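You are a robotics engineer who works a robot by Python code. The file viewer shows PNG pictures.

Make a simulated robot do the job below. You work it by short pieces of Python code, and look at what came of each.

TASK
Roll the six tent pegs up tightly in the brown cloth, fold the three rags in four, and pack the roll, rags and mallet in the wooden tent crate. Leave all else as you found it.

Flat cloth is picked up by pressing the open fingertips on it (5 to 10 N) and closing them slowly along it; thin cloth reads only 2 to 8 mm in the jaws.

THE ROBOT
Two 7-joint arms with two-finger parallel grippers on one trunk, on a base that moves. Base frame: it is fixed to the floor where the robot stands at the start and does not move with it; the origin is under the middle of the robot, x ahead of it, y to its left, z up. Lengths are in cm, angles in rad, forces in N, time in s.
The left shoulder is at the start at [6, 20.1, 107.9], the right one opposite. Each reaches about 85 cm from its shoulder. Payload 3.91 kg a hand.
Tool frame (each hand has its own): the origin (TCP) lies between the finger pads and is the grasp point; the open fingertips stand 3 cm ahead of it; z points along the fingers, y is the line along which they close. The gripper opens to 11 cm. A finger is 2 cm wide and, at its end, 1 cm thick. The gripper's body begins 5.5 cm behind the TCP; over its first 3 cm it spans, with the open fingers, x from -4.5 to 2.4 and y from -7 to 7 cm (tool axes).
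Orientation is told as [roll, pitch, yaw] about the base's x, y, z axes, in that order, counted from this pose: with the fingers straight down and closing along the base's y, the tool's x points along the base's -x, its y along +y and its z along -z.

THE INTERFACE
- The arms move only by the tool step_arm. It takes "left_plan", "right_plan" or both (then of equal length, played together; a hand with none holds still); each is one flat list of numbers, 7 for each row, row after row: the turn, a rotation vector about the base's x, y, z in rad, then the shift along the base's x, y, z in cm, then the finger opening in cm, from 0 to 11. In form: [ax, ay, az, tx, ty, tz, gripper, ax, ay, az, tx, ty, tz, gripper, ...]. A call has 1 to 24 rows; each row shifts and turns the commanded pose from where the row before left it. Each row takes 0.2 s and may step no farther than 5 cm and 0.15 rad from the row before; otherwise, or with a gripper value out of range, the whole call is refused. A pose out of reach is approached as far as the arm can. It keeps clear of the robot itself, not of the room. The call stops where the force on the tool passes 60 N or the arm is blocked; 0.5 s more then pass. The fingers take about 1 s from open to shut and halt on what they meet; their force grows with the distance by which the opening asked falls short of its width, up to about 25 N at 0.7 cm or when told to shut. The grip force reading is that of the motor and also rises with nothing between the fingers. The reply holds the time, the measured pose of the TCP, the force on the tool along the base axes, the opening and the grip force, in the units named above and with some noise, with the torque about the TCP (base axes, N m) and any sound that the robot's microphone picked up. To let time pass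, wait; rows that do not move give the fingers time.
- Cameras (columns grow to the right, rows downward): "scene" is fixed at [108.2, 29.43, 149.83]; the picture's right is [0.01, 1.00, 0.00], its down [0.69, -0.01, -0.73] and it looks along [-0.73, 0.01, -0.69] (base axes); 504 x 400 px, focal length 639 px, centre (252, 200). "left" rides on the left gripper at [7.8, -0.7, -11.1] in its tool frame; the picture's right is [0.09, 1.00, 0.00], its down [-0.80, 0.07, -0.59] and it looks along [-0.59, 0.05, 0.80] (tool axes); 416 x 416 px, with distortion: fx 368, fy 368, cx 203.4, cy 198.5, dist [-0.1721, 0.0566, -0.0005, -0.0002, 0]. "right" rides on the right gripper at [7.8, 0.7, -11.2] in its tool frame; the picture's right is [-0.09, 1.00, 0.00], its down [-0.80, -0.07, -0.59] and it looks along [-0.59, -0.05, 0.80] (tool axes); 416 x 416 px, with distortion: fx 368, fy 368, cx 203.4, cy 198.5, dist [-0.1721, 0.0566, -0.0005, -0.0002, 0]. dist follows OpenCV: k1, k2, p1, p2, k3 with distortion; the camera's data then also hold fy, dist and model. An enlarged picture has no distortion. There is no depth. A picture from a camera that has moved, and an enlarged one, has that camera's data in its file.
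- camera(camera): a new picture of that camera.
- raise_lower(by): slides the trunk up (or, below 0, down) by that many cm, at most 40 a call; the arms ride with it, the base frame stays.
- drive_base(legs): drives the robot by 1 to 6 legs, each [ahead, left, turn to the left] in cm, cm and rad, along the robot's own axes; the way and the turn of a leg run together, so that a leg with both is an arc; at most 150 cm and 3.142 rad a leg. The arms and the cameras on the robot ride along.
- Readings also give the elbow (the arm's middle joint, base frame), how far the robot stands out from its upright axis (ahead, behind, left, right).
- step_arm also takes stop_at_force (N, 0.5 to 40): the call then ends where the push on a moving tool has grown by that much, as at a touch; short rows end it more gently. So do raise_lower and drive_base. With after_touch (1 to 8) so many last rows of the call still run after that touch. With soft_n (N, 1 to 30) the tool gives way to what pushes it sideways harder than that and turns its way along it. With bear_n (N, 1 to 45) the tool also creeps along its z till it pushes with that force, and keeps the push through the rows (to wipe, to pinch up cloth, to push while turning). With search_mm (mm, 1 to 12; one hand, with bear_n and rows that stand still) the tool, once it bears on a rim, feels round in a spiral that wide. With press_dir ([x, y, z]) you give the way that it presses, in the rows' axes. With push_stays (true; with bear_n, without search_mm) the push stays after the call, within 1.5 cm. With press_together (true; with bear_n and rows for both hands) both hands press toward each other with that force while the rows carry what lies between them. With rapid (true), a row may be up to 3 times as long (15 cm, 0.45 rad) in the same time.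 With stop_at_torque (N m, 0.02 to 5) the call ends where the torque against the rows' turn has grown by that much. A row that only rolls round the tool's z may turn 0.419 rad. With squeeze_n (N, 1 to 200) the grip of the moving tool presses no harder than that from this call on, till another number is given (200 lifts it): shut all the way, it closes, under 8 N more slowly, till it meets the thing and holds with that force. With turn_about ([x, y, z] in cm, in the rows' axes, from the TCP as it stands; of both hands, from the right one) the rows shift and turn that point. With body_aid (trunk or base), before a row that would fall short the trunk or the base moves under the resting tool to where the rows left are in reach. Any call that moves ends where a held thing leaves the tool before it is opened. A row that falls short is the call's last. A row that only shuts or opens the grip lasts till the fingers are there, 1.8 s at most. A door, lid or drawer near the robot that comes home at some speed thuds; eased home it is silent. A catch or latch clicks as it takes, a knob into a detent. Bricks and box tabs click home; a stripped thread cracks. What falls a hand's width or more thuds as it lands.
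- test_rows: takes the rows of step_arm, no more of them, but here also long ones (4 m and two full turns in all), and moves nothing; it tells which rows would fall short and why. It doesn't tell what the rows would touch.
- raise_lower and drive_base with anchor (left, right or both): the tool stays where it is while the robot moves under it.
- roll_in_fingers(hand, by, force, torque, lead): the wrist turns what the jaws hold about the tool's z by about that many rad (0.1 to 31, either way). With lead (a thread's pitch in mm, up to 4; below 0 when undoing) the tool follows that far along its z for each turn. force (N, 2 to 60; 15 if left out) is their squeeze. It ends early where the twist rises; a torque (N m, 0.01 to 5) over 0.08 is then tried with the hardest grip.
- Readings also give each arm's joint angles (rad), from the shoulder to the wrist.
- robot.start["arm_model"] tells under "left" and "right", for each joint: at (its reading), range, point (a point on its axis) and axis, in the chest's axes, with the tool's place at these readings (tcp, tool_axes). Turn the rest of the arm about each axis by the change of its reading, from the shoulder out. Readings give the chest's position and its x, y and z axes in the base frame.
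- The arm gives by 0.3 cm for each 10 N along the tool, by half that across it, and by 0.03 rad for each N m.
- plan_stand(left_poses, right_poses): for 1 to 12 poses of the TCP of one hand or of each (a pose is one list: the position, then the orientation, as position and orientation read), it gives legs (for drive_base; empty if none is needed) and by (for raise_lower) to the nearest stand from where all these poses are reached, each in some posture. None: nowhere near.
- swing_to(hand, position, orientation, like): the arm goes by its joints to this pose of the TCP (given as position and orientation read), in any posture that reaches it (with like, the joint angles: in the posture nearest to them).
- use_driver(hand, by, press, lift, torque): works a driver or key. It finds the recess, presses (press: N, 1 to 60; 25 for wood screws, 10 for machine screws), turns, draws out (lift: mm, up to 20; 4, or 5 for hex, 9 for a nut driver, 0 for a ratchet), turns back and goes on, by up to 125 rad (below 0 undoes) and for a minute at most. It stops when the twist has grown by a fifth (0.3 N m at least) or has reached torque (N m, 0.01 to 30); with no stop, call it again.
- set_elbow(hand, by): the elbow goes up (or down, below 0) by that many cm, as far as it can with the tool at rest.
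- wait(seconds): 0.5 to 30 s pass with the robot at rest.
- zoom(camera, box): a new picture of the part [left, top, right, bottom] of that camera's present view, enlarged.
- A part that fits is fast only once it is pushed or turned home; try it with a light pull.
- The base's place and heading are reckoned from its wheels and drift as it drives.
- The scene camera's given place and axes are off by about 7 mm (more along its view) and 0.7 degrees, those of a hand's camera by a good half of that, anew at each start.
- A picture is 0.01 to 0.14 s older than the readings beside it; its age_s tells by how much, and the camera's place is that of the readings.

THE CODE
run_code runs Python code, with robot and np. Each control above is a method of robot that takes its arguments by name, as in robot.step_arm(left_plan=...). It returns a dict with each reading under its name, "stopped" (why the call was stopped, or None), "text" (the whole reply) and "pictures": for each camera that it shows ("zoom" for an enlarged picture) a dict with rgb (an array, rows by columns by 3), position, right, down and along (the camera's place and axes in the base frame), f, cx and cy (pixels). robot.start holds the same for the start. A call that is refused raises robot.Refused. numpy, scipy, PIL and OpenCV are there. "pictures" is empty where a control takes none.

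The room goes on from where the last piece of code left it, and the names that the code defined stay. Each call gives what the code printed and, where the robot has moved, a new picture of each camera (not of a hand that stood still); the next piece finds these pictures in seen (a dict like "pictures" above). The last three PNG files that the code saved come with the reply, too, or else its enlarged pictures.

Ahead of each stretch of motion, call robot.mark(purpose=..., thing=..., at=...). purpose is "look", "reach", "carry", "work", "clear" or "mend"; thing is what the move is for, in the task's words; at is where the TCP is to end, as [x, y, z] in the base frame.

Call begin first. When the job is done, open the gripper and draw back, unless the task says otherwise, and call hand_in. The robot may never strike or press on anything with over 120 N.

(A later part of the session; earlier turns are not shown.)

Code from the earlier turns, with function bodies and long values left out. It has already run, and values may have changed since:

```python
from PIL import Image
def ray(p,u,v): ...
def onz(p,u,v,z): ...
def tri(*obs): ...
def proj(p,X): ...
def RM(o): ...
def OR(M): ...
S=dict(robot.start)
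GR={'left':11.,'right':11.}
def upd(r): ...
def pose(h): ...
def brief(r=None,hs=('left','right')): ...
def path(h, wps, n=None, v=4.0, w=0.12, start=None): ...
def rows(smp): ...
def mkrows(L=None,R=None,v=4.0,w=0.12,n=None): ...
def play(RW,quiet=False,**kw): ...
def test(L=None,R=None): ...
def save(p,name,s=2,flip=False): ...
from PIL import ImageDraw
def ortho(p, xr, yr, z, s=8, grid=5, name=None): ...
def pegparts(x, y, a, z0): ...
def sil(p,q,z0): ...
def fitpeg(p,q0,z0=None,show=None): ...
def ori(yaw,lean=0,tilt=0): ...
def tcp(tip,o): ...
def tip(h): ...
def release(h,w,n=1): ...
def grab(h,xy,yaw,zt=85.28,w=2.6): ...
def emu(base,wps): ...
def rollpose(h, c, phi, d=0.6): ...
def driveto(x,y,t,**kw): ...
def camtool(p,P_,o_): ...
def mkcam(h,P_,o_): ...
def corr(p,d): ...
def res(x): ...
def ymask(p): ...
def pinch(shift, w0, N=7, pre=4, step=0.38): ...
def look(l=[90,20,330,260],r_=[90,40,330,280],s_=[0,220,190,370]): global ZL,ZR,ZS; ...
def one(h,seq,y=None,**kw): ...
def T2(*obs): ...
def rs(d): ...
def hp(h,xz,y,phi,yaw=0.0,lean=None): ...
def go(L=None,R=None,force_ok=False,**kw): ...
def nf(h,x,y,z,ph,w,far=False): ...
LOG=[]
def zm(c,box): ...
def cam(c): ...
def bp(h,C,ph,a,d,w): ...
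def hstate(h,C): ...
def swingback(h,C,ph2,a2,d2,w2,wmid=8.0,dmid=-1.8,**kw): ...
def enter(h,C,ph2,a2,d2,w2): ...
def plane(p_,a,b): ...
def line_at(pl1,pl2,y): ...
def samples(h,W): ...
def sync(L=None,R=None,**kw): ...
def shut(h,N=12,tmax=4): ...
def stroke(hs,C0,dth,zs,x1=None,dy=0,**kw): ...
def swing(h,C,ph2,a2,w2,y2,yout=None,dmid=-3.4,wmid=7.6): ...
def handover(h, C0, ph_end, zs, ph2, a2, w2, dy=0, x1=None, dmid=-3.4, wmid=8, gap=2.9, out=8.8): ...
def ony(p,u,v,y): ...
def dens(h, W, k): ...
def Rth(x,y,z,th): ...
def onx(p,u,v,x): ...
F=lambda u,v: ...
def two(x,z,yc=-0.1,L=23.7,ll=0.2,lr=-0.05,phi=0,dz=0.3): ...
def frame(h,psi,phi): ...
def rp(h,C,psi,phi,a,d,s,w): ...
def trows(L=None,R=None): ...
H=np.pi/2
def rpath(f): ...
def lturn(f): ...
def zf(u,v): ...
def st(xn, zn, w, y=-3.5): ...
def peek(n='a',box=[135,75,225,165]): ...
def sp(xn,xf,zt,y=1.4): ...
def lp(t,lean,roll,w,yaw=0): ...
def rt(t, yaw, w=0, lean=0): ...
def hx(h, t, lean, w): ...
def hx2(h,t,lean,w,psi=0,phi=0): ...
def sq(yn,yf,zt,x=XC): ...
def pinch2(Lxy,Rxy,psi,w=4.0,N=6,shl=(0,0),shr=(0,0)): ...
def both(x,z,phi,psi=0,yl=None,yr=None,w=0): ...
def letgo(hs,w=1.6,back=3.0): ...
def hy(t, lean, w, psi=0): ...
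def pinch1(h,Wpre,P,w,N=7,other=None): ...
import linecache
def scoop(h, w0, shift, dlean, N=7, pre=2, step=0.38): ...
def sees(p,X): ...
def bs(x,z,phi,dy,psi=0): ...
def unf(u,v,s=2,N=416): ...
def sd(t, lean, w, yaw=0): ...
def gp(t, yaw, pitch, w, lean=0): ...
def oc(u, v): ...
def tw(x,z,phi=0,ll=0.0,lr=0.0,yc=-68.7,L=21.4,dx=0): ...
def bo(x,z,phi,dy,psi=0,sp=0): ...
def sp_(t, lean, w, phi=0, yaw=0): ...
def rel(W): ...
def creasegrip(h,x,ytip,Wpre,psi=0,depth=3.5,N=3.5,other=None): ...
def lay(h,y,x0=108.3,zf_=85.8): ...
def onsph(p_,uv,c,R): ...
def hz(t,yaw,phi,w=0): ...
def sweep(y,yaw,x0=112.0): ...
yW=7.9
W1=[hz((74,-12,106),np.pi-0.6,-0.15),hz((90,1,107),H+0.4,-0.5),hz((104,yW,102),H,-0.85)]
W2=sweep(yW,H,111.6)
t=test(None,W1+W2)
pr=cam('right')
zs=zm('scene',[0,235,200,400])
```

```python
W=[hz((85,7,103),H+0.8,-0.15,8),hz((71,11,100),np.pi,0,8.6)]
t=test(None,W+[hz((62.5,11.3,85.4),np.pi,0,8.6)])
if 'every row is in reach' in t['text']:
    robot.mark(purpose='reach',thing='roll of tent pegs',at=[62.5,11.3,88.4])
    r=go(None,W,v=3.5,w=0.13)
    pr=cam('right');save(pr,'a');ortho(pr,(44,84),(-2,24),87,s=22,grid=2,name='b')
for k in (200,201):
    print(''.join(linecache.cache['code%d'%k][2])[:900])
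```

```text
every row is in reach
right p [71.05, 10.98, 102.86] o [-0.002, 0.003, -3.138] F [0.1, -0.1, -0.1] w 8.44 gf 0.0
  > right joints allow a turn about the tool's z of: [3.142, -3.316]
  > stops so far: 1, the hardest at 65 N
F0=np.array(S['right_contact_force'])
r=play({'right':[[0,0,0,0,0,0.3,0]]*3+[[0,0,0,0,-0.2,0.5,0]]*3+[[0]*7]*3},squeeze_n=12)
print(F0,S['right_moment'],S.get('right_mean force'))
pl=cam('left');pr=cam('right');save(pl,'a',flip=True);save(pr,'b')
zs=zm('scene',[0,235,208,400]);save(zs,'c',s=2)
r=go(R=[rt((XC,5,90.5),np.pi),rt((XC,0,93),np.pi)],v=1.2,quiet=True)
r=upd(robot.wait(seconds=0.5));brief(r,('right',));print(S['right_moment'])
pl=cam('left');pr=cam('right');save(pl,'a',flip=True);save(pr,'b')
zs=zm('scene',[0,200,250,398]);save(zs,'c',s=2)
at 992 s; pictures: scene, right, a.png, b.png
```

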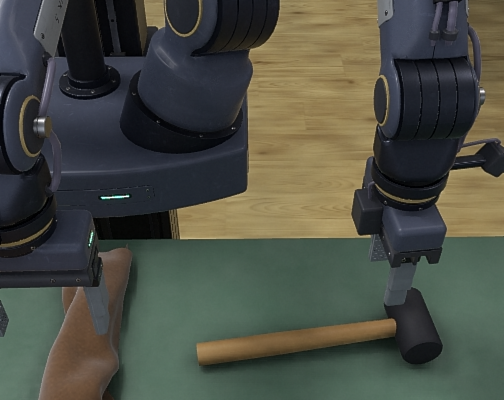

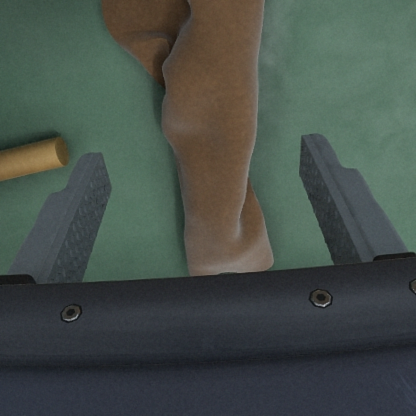

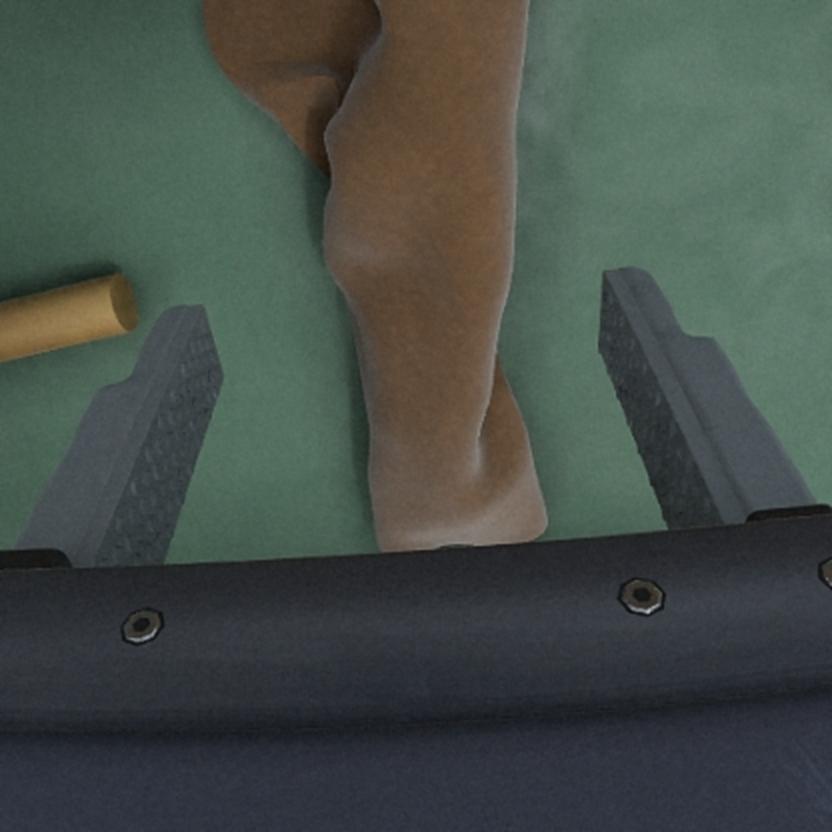

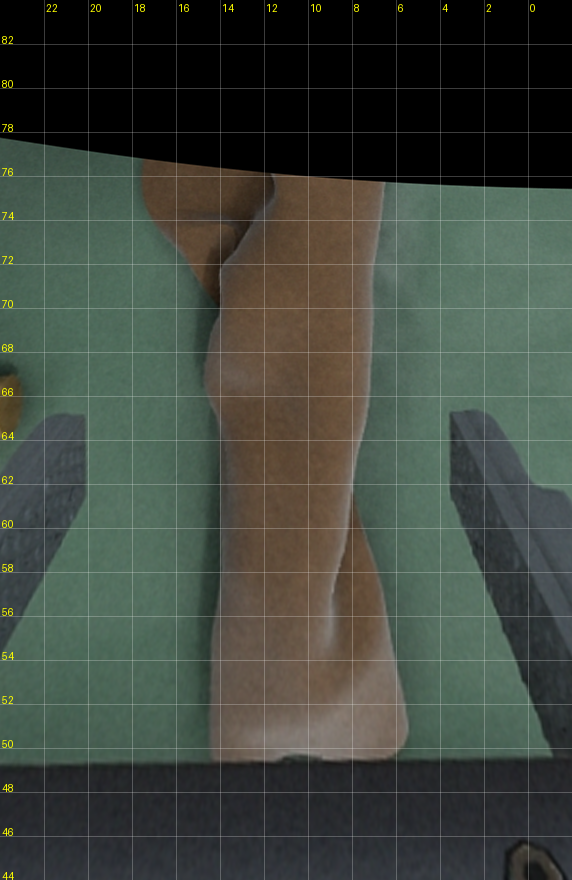

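```python
XR,YR=62.4,10.95
r=go(R=[hz((64,YR,93),np.pi,0,7.8),hz((XR,YR,89.5),np.pi,0,7.8)],v=3,quiet=True)
r=play({'right':dens('right',[hz((XR,YR,87.5),np.pi,0,7.8),hz((XR,YR,86.2),np.pi,0,7.5),hz((XR,YR,85.45),np.pi,0,6.8)],2)},stop_at_force=5,squeeze_n=10)
if not r['stopped']:
    r=play({'right':[[0,0,0,0,0,0,6.1],[0,0,0,0,0,0,5.5],[0,0,0,0,0,0,5.1],[0]*7]},squeeze_n=10,quiet=True)
    r=upd(robot.wait(seconds=0.6));brief(r,('right',))
    F0=np.array(S['right_contact_force']);print(S['right_moment'])
    if 3.3<S['right_gripper_width']<5.2:
        robot.mark(purpose='carry',thing='roll of tent pegs',at=[91,0.3,89.8])
        r=play({'right':[[0,0,0,0.1,0,0.3,0]]*3+[[0,0,0,0.5,0,0.7,0]]*3+[[0,0,0,0.5,0,1.2,0]]*4},squeeze_n=12)
        print(S['right_moment'])
pr=cam('right');save(pr,'b')
zs=zm('scene',[0,200,250,398]);save(zs,'c',s=2)
```

```text
right p [62.36, 10.96, 88.49] o [0.005, -0.002, 3.14] F [-0.1, 0.0, -0.4] w 6.76 gf 0.1
  > right joints allow a turn about the tool's z of: [1.571, -3.491]
  > stops so far: 1, the hardest at 65 N
right p [62.39, 10.9, 88.4] o [-0.002, -0.004, 3.142] F [-0.3, 0.2, 0.4] w 4.18 gf 8.9
  > stops so far: 1, the hardest at 65 N
[-0.02, -0.05, 0.0]
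right p [66.14, 10.9, 96.24] o [0.0, 0.0, 3.142] F [-0.2, -0.3, -2.0] w 4.09 gf 10.7
  > right joints allow a turn about the tool's z of: [2.269, -3.316]
  > stops so far: 1, the hardest at 65 N
[0.02, -0.06, 0.0]
at 1002 s; pictures: scene, right, b.png, c.png
```

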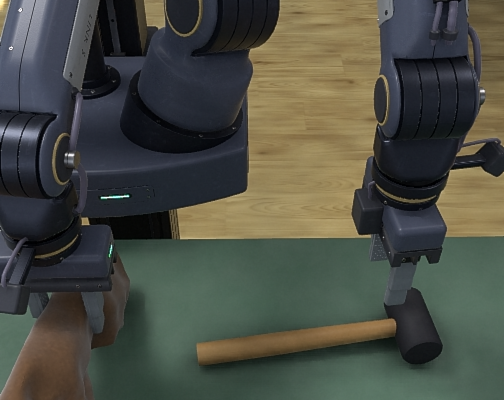

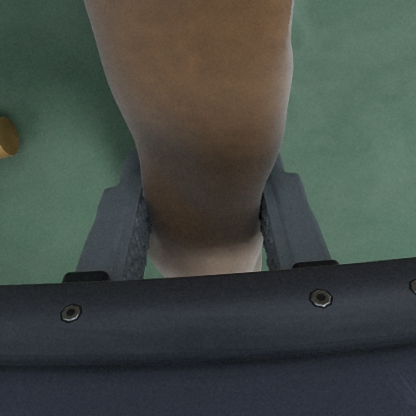

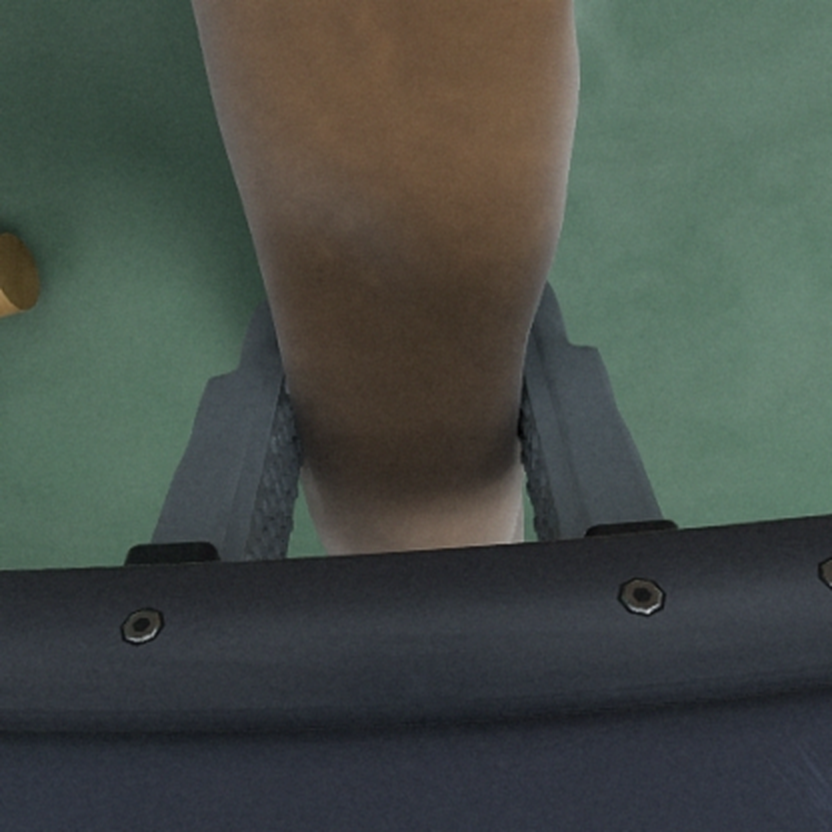

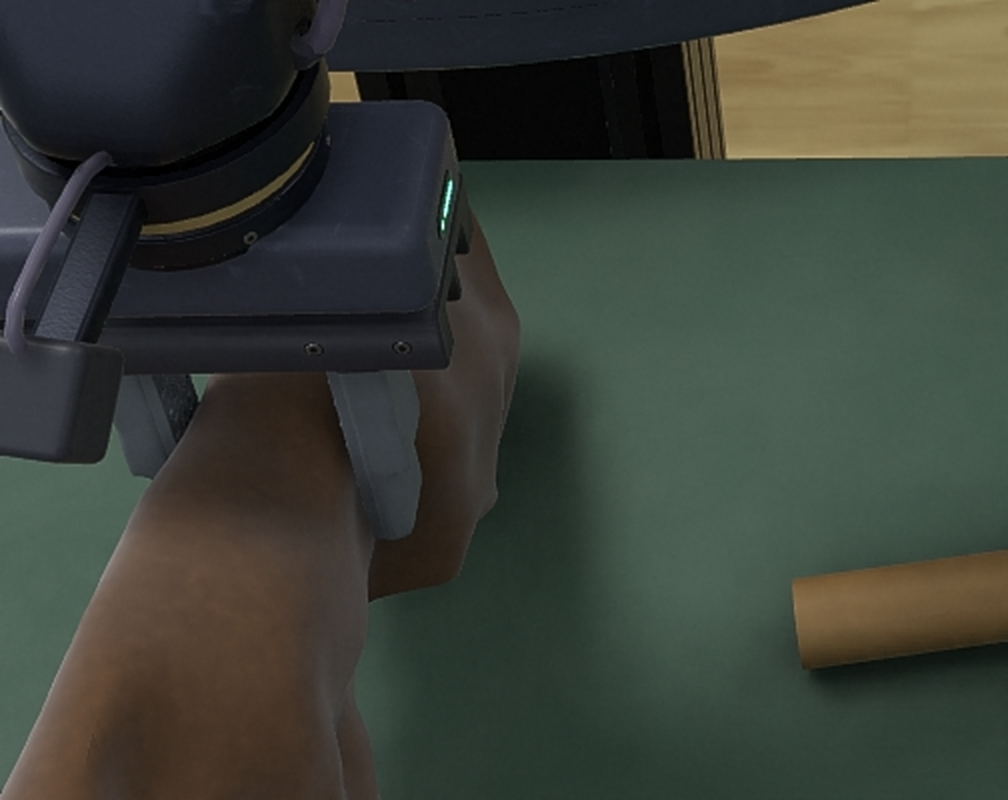

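```python
yr=0.3
W1=[hz((71,8.5,100),np.pi+0.35,0),hz((82,4,103.5),np.pi+1.1,0),hz((93,yr+0.5,103),3*H,-0.12),hz((100,yr,98),3*H,-0.28)]
W2=[hz((101,yr,93.8),3*H,-0.3),hz((98.5,yr,91.4),3*H,-0.27),hz((96,yr,89.9),3*H,-0.2),hz((94,yr,88.5),3*H,-0.12),hz((92.4,yr,87.6),3*H,-0.05),hz((91.2,yr,87.1),3*H,0)]
t=test(None,W1+W2)
if 'every row is in reach' in t['text']:
    r=go(None,W1[:3],v=2.6,w=0.1,quiet=True)
    pr=cam('right');save(pr,'a',flip=True);ortho(pr,(78,104),(-24,6),93.2,s=26,grid=2,name='b');brief(r,('right',))
```

```text
every row is in reach
right p [89.93, 1.66, 106.1] o [0.087, 0.005, -1.693] F [0.2, -0.5, -0.3] w 1.57 gf 0.2
STOPPED: stopped in row 15 (right hand): the held thing left the tool; the commanded pose is now the measured one
  > right joints allow a turn about the tool's z of: [4.712, -1.571]
  > heard: thud, thud
  > stops so far: 1, the hardest at 65 N
  > stopped in row 15 (right hand): the held thing left the tool; the commanded pose is now the measured one
at 1006 s; pictures: scene, right, a.png, b.png
```

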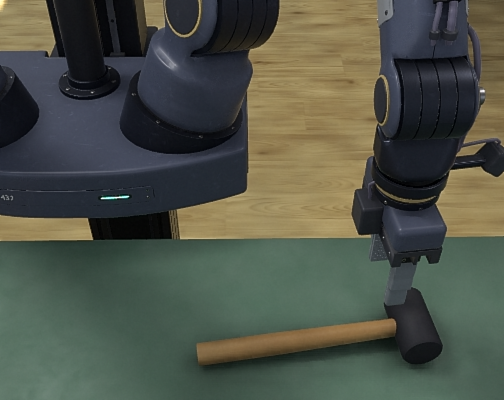

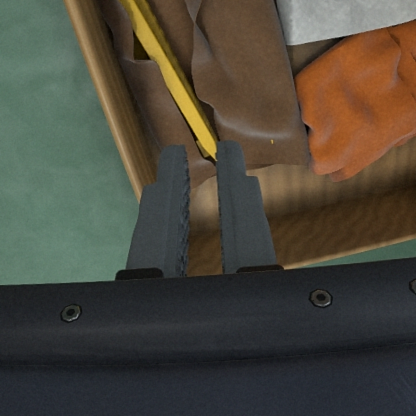

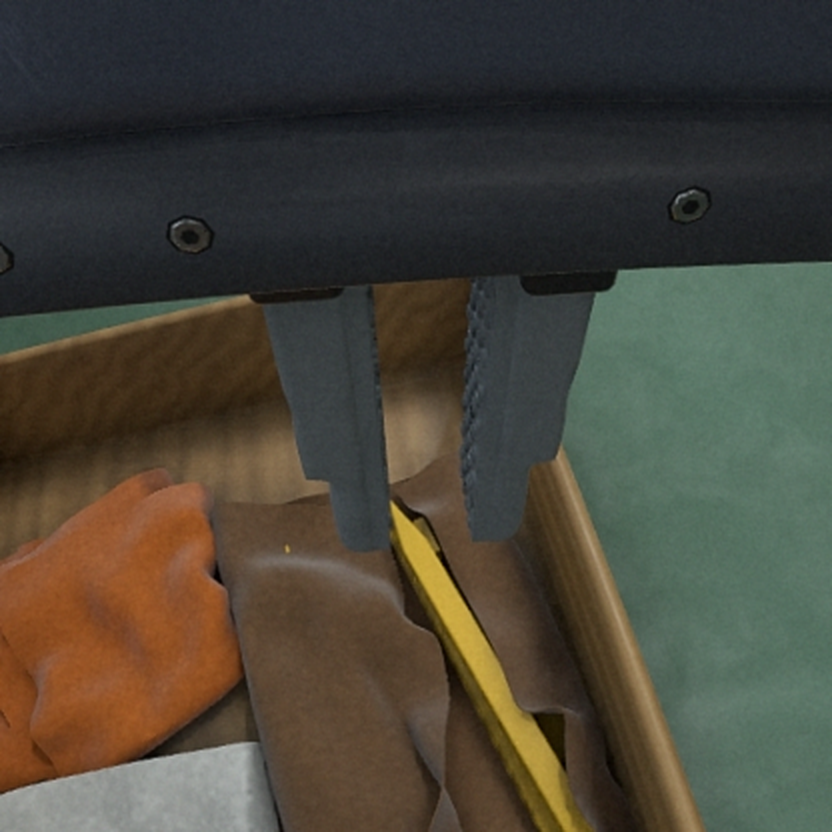

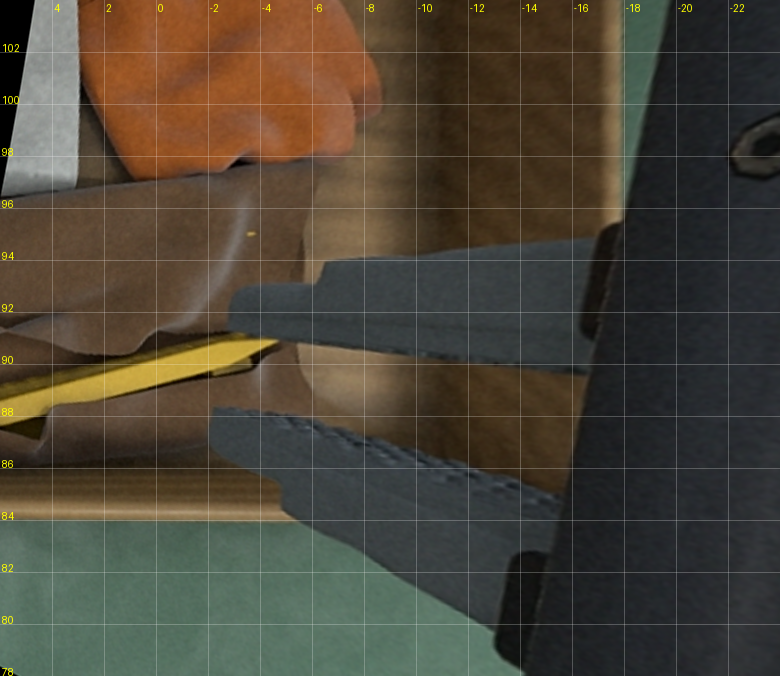

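```python
z1=zm('right',[90,0,330,200]);save(z1,'c',flip=True)
GR['right']=1.57
robot.mark(purpose='mend',thing='roll of tent pegs (see how it lies)',at=[90,14,108])
r=go(None,[hz((91,15,105),3*H,-0.1,9)],v=3,squeeze_n=200)
pr=cam('right');save(pr,'a',flip=True);ortho(pr,(80,116),(-18,24),86.8,s=22,grid=2,name='b')
```

```text
right p [90.68, 15.01, 108.04] o [0.099, -0.002, -1.573] F [0.1, 0.0, -0.1] w 8.99 gf 0.0
  > right joints allow a turn about the tool's z of: [4.363, -1.745]
  > stops so far: 1, the hardest at 65 N
at 1008 s; pictures: scene, right, c.png, a.png, b.png
```

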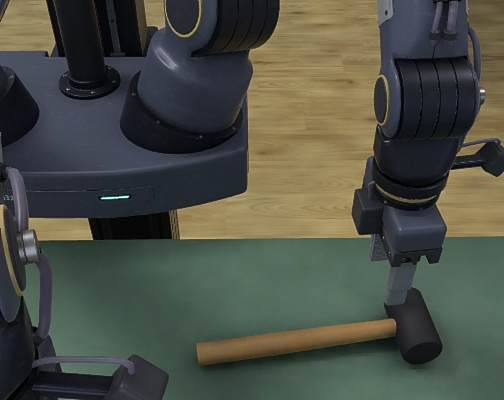

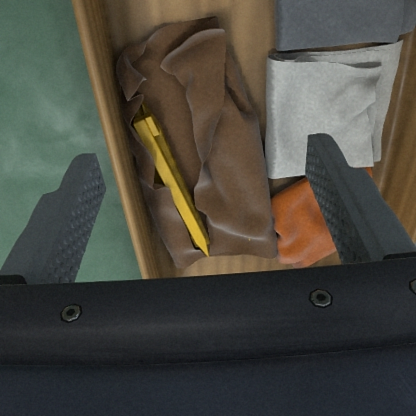

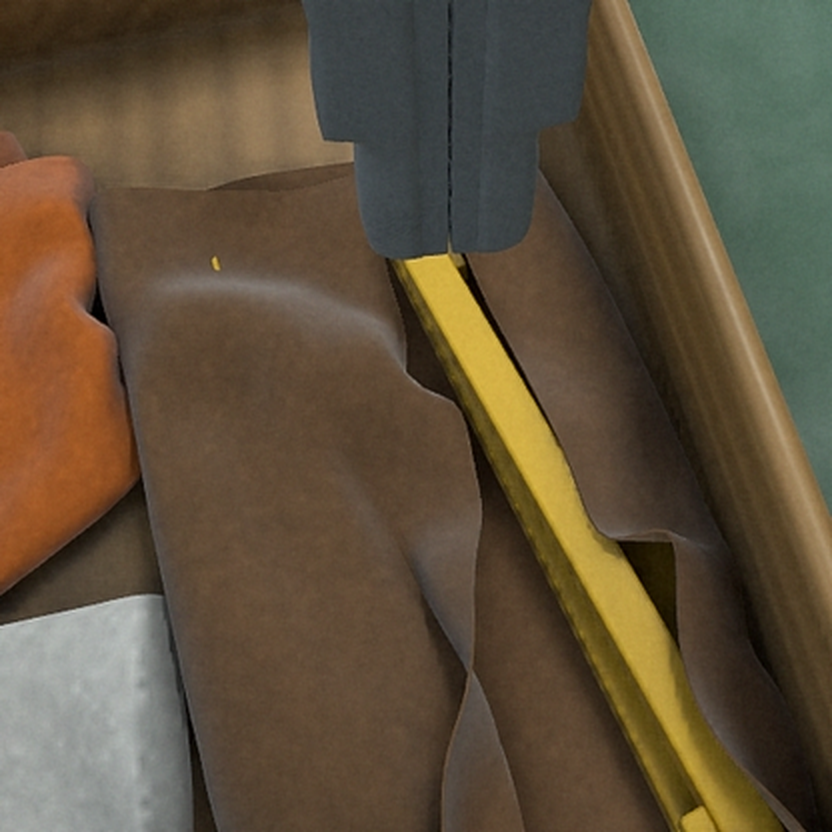

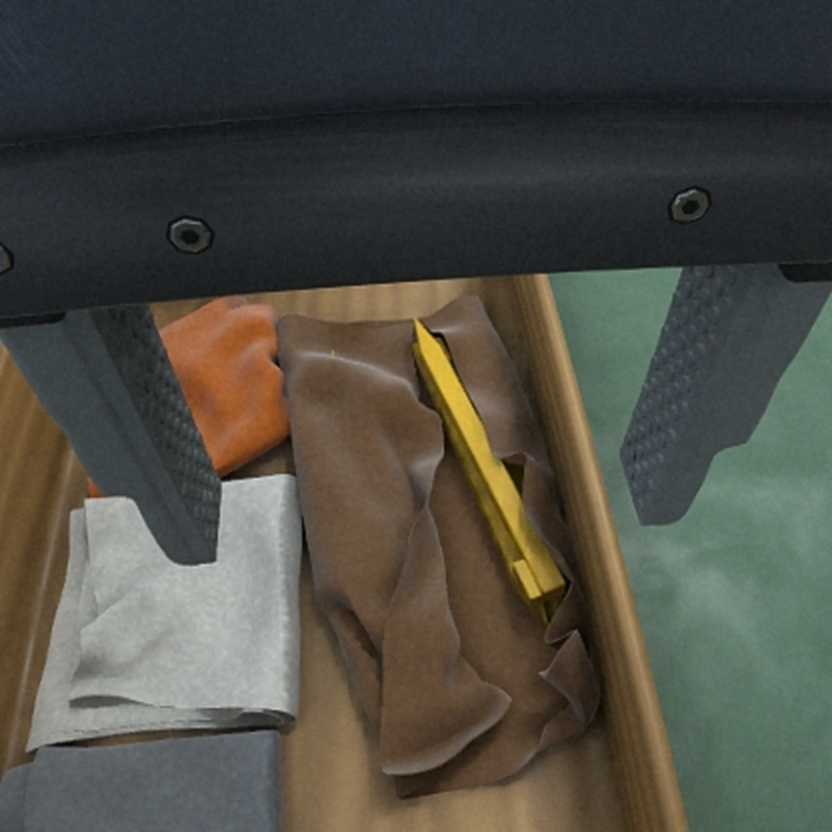

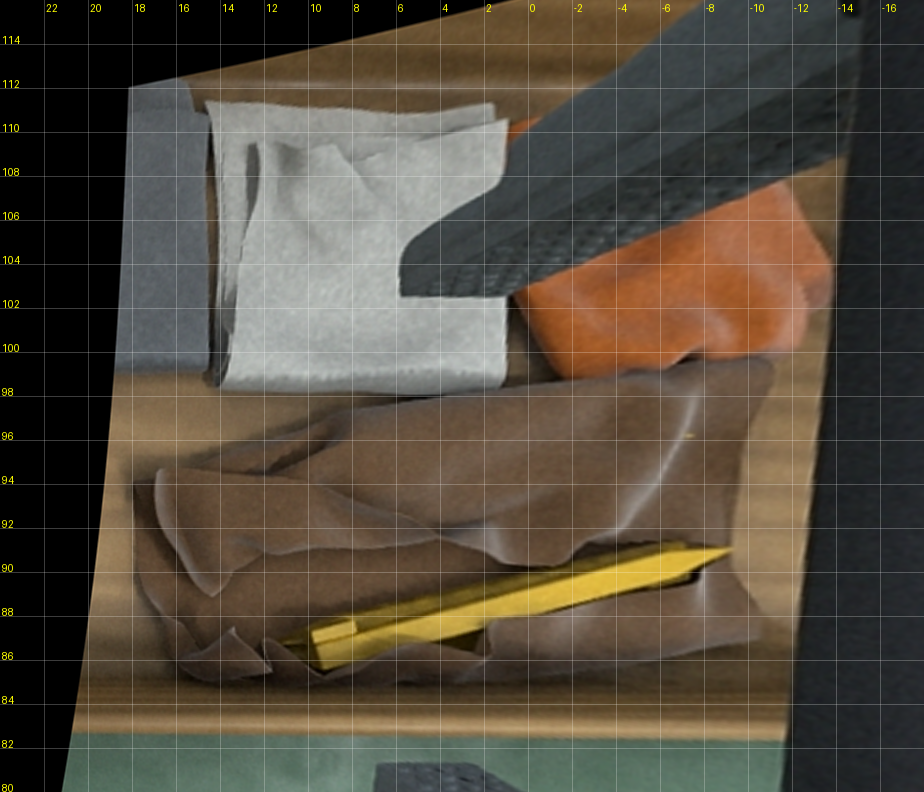

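```python
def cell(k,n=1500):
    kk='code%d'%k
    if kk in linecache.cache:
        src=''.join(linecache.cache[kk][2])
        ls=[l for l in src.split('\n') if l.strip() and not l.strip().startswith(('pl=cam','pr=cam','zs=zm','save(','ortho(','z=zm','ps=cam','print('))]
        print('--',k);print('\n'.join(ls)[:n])
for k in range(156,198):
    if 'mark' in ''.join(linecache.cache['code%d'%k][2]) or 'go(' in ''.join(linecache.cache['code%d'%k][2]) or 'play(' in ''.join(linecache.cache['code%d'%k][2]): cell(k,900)
```

```text
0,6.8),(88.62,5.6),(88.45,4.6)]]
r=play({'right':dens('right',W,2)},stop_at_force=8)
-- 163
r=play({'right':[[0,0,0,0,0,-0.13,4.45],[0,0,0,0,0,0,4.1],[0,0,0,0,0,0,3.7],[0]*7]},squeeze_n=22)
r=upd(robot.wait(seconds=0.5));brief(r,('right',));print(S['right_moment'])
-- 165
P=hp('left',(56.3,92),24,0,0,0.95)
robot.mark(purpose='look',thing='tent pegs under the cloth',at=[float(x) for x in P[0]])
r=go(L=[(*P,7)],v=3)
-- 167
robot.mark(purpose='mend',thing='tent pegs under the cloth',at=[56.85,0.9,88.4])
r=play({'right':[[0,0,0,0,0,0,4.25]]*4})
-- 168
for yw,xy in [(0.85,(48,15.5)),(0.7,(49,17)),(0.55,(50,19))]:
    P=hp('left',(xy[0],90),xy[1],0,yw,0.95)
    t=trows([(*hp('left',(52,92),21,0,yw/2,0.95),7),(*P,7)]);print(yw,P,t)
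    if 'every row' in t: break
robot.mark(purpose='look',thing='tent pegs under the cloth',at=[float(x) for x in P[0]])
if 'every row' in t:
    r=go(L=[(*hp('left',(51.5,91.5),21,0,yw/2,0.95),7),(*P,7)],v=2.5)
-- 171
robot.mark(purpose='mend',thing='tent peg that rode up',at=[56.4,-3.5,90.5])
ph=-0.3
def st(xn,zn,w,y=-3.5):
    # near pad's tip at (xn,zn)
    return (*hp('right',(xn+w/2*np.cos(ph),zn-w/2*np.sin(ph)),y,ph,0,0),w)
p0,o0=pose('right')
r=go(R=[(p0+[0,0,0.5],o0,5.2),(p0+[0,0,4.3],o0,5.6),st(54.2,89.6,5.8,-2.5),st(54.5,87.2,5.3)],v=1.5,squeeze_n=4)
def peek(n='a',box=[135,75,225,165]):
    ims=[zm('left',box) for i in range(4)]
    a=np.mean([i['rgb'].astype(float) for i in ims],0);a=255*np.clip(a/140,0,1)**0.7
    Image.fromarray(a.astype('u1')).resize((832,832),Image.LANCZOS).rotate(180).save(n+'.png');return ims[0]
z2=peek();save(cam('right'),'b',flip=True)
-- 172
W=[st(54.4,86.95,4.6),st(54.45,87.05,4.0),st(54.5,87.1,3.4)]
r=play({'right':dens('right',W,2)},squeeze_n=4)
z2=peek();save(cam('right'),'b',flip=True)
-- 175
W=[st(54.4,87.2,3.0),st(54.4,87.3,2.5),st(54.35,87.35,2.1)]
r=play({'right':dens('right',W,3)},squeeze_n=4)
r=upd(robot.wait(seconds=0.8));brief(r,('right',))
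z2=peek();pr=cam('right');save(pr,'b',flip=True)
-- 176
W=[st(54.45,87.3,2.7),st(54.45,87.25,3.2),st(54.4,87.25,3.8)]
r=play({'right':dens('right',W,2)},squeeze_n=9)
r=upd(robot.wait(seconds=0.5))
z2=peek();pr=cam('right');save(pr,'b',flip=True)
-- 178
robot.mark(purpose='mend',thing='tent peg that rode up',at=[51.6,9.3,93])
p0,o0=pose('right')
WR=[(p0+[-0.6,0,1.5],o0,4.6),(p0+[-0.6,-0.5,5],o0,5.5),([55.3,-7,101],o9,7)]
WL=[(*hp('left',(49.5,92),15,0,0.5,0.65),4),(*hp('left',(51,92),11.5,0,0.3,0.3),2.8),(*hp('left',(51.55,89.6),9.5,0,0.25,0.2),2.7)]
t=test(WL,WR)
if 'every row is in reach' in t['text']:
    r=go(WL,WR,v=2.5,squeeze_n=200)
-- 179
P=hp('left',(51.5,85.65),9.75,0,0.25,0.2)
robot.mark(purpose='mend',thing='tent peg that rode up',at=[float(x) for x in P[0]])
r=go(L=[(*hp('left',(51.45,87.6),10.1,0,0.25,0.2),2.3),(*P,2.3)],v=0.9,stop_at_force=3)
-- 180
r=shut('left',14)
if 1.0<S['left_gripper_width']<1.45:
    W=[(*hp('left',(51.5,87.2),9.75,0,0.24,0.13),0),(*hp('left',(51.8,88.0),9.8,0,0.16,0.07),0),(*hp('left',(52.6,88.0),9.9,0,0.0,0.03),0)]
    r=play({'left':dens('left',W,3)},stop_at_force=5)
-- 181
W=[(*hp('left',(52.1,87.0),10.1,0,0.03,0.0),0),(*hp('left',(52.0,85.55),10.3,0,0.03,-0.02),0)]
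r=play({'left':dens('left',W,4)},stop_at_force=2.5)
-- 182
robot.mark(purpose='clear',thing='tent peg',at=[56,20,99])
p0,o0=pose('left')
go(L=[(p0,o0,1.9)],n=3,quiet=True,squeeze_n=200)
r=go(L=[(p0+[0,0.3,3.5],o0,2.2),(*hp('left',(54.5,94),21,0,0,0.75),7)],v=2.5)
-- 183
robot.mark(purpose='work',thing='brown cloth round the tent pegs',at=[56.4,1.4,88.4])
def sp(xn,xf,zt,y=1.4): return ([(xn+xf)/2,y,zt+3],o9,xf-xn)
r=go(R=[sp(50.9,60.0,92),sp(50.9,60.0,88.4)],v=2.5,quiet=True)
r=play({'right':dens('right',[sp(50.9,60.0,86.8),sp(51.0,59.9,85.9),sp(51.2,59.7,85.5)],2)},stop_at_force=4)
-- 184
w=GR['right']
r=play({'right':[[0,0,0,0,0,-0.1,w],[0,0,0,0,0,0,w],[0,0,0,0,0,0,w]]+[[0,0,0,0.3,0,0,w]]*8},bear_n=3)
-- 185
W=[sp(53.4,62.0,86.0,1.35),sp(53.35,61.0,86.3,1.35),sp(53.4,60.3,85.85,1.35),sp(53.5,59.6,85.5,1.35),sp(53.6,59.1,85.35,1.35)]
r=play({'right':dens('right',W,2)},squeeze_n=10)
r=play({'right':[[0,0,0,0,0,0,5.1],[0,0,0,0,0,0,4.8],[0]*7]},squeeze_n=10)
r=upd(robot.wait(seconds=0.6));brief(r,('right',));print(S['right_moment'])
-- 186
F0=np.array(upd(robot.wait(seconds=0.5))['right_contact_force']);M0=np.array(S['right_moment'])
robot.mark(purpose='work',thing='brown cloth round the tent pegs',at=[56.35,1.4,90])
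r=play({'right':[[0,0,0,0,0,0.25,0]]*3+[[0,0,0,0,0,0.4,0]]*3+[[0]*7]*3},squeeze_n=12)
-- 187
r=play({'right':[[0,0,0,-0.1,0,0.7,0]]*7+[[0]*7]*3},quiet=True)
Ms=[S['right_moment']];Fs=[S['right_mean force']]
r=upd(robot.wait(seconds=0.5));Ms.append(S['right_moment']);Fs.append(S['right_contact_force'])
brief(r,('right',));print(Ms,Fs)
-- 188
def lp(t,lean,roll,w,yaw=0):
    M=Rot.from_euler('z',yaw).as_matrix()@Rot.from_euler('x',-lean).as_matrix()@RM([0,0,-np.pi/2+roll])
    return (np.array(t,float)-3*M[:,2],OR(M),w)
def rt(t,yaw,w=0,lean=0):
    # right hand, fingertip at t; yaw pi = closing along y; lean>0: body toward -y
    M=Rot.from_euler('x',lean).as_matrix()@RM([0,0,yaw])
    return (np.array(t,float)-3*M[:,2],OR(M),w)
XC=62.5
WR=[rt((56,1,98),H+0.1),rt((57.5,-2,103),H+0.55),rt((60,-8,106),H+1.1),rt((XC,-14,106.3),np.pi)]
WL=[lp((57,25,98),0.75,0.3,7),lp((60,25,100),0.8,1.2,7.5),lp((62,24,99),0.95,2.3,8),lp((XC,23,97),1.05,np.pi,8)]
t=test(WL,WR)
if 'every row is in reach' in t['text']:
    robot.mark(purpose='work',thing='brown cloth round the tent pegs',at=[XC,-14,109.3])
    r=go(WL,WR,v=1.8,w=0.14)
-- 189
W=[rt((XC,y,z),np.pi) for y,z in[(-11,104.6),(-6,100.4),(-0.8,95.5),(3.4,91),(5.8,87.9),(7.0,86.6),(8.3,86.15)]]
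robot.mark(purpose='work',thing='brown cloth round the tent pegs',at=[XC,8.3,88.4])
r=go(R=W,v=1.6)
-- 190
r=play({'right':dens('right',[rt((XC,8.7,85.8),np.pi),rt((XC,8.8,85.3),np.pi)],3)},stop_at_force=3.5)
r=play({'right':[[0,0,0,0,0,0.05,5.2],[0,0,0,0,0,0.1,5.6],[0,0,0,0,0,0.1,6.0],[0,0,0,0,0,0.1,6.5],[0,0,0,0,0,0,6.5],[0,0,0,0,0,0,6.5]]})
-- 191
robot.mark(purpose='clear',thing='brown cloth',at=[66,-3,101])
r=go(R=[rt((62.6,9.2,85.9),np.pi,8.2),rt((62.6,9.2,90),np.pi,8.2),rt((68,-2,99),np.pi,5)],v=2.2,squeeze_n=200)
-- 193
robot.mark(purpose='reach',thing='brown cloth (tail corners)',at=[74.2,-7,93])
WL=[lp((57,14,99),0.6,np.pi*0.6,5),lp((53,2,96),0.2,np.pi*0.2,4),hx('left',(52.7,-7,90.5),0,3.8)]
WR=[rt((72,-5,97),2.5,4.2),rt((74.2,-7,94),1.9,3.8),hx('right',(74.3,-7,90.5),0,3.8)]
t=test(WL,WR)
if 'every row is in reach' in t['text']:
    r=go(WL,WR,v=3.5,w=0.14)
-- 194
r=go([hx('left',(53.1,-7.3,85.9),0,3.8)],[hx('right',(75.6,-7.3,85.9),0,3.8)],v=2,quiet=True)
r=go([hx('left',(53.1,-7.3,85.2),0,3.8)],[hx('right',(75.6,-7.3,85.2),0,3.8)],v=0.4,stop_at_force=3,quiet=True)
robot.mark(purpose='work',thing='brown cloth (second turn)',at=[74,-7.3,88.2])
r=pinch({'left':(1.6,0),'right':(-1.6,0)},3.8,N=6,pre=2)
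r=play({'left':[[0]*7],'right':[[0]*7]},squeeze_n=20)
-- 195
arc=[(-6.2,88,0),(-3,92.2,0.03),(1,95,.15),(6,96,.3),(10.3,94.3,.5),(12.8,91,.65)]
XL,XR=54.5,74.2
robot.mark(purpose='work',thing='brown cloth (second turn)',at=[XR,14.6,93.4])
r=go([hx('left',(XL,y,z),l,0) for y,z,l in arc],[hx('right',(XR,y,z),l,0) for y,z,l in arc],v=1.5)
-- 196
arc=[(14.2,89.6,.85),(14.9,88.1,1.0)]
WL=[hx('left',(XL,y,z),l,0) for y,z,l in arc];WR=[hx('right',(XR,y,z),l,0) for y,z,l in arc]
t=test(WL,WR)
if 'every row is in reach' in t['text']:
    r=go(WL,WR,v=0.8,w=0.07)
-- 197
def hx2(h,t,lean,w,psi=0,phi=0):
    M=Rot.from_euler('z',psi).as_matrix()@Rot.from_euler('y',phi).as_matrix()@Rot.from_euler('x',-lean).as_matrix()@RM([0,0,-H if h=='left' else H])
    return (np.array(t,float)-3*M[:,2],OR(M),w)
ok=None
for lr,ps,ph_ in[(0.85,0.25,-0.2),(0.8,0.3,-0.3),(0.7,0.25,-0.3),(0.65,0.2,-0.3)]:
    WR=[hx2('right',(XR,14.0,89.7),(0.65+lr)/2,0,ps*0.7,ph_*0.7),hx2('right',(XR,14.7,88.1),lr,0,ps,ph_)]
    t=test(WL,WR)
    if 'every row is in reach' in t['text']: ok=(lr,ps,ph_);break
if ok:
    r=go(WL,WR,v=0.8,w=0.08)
at 1008 s; pictures: none, as the robot has not moved
```

```python
idx=[i for i,(c_,t_,p_) in enumerate(LOG) if c_=='scene' and 480<t_<665]
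print(len(idx),[(i,round(LOG[i][1])) for i in idx])
def sheet(idx,name,cols=5,sz=(252,200)):
    rws=int(np.ceil(len(idx)/cols));im=Image.new('RGB',(sz[0]*cols,sz[1]*rws))
    for k,i in enumerate(idx):
        a=Image.fromarray(LOG[i][2]['rgb']).resize(sz,Image.LANCZOS);ImageDraw.Draw(a).text((3,3),'%d t%d'%(i,LOG[i][1]),fill=(255,255,0))
        im.paste(a,(sz[0]*(k%cols),sz[1]*(k//cols)))
    im.save(name+'.png')
h_=(len(idx)+1)//2
sheet(idx[:h_],'a');sheet(idx[h_:],'b')
```

```text
47 [(212, 482), (214, 488), (216, 495), (218, 495), (222, 515), (224, 517), (226, 522), (227, 522), (231, 524), (233, 526), (235, 528), (236, 533), (239, 533), (243, 533), (244, 538), (247, 543), (248, 543), (249, 543), (250, 543), (251, 544), (252, 544), (255, 548), (258, 548), (262, 553), (265, 555), (270, 564), (295, 570), (301, 575), (307, 577), (313, 577), (317, 580), (321, 586), (324, 588), (327, 591), (332, 598), (335, 603), (339, 605), (342, 608), (347, 618), (350, 622), (353, 626), (360, 643), (363, 645), (366, 651), (369, 658), (372, 660), (375, 664)]
at 1008 s; pictures: a.png, b.png
```

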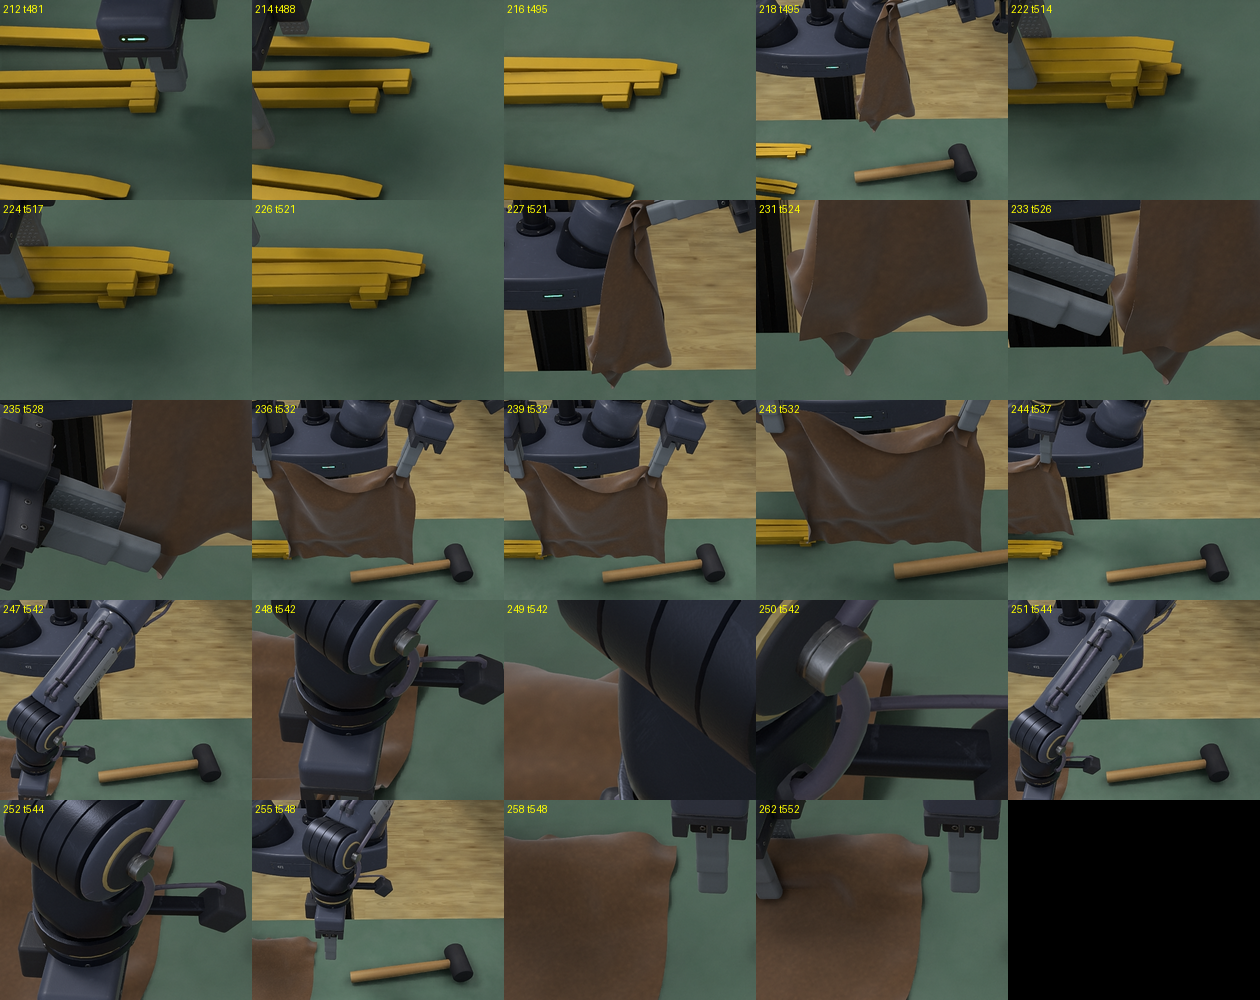

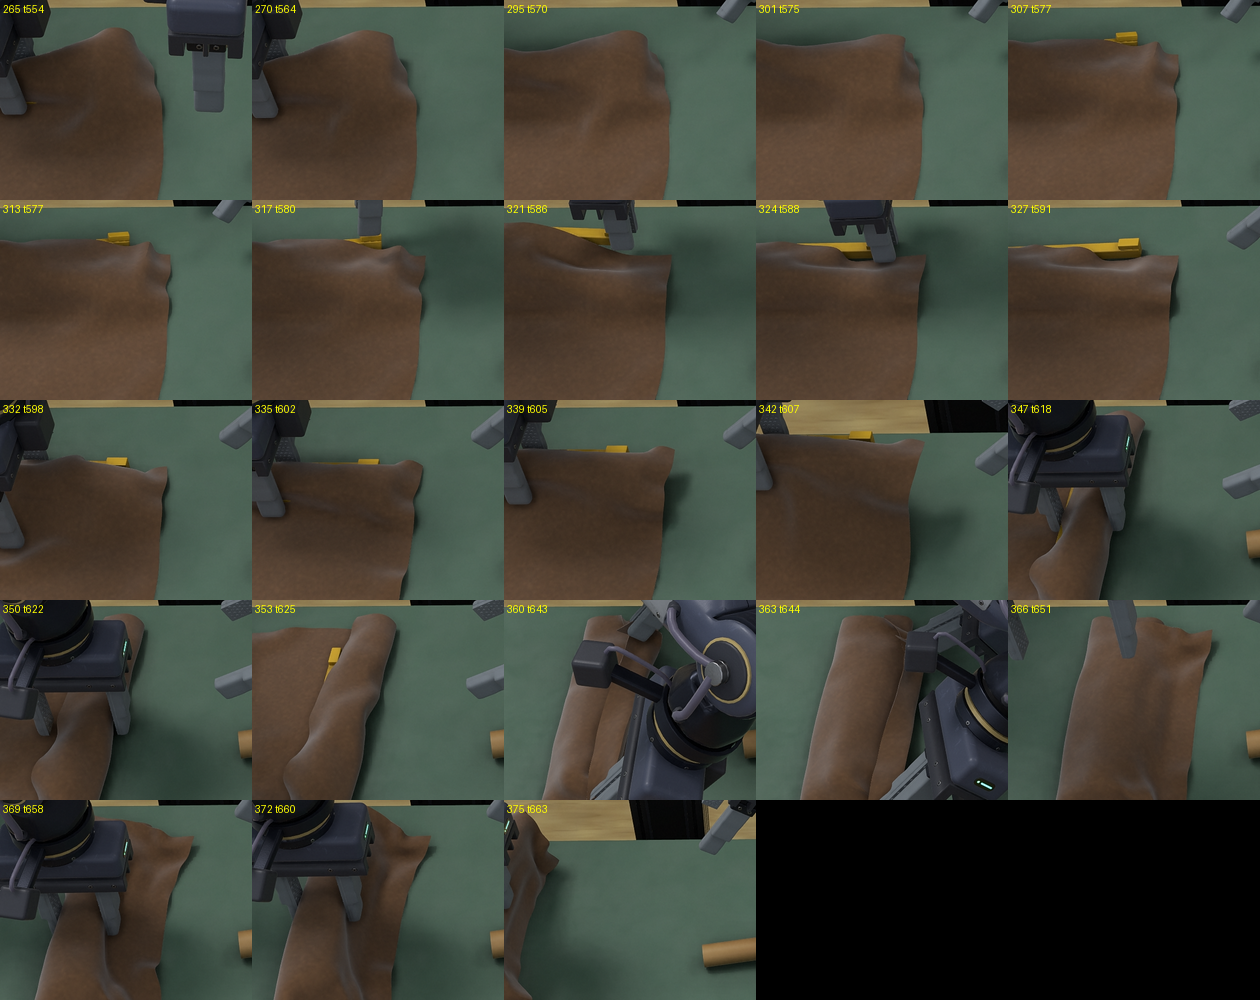

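```python
idx=[i for i,(c_,t_,p_) in enumerate(LOG) if t_<480]
print(len(idx),LOG[0][1])
idx=[i for i in idx if LOG[i][0]=='scene']
print(len(idx))
sheet(idx[:30],'a');sheet(idx[30:60],'b')
import re
out=[]
for k in range(0,142):
    kk='code%d'%k
    if kk in linecache.cache:
        m=re.findall(r"purpose='(\w+)',thing='([^']+)'",''.join(linecache.cache[kk][2]))
        if m: out.append('%d:'%k+'/'.join(a[0]+'-'+b for a,b in m))
print('; '.join(out))
```

```text
211 149.2
73
75:w-brown cloth roll; 78:w-brown cloth (hold the tail to tighten the roll); 79:w-brown cloth roll; 80:w-brown cloth roll; 81:w-brown cloth roll; 82:r-brown cloth roll; 85:c-brown cloth roll; 86:w-brown cloth roll; 88:c-brown cloth roll; 89:r-white rag; 96:m-brown cloth roll (draw it tight); 99:m-brown cloth roll (draw it tight); 100:m-brown cloth roll (draw it tight); 102:m-brown cloth roll (draw it tight); 105:m-tent pegs (heads sticking out of the roll); 107:m-brown cloth roll (draw it tight); 109:m-tent pegs (push the heads into the roll); 110:m-brown cloth (tail, to draw the roll tight); 111:m-brown cloth (tail, to draw the roll tight); 112:m-brown cloth (tail, to draw the roll tight); 114:m-brown cloth (open it to roll it afresh); 121:m-tent peg caught in the cloth; 123:m-tent peg caught in the cloth; 136:m-tent pegs (stack them neatly); 138:m-tent pegs (stack them neatly); 139:m-tent pegs (stack them neatly)
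at 1008 s; pictures: a.png, b.png
```

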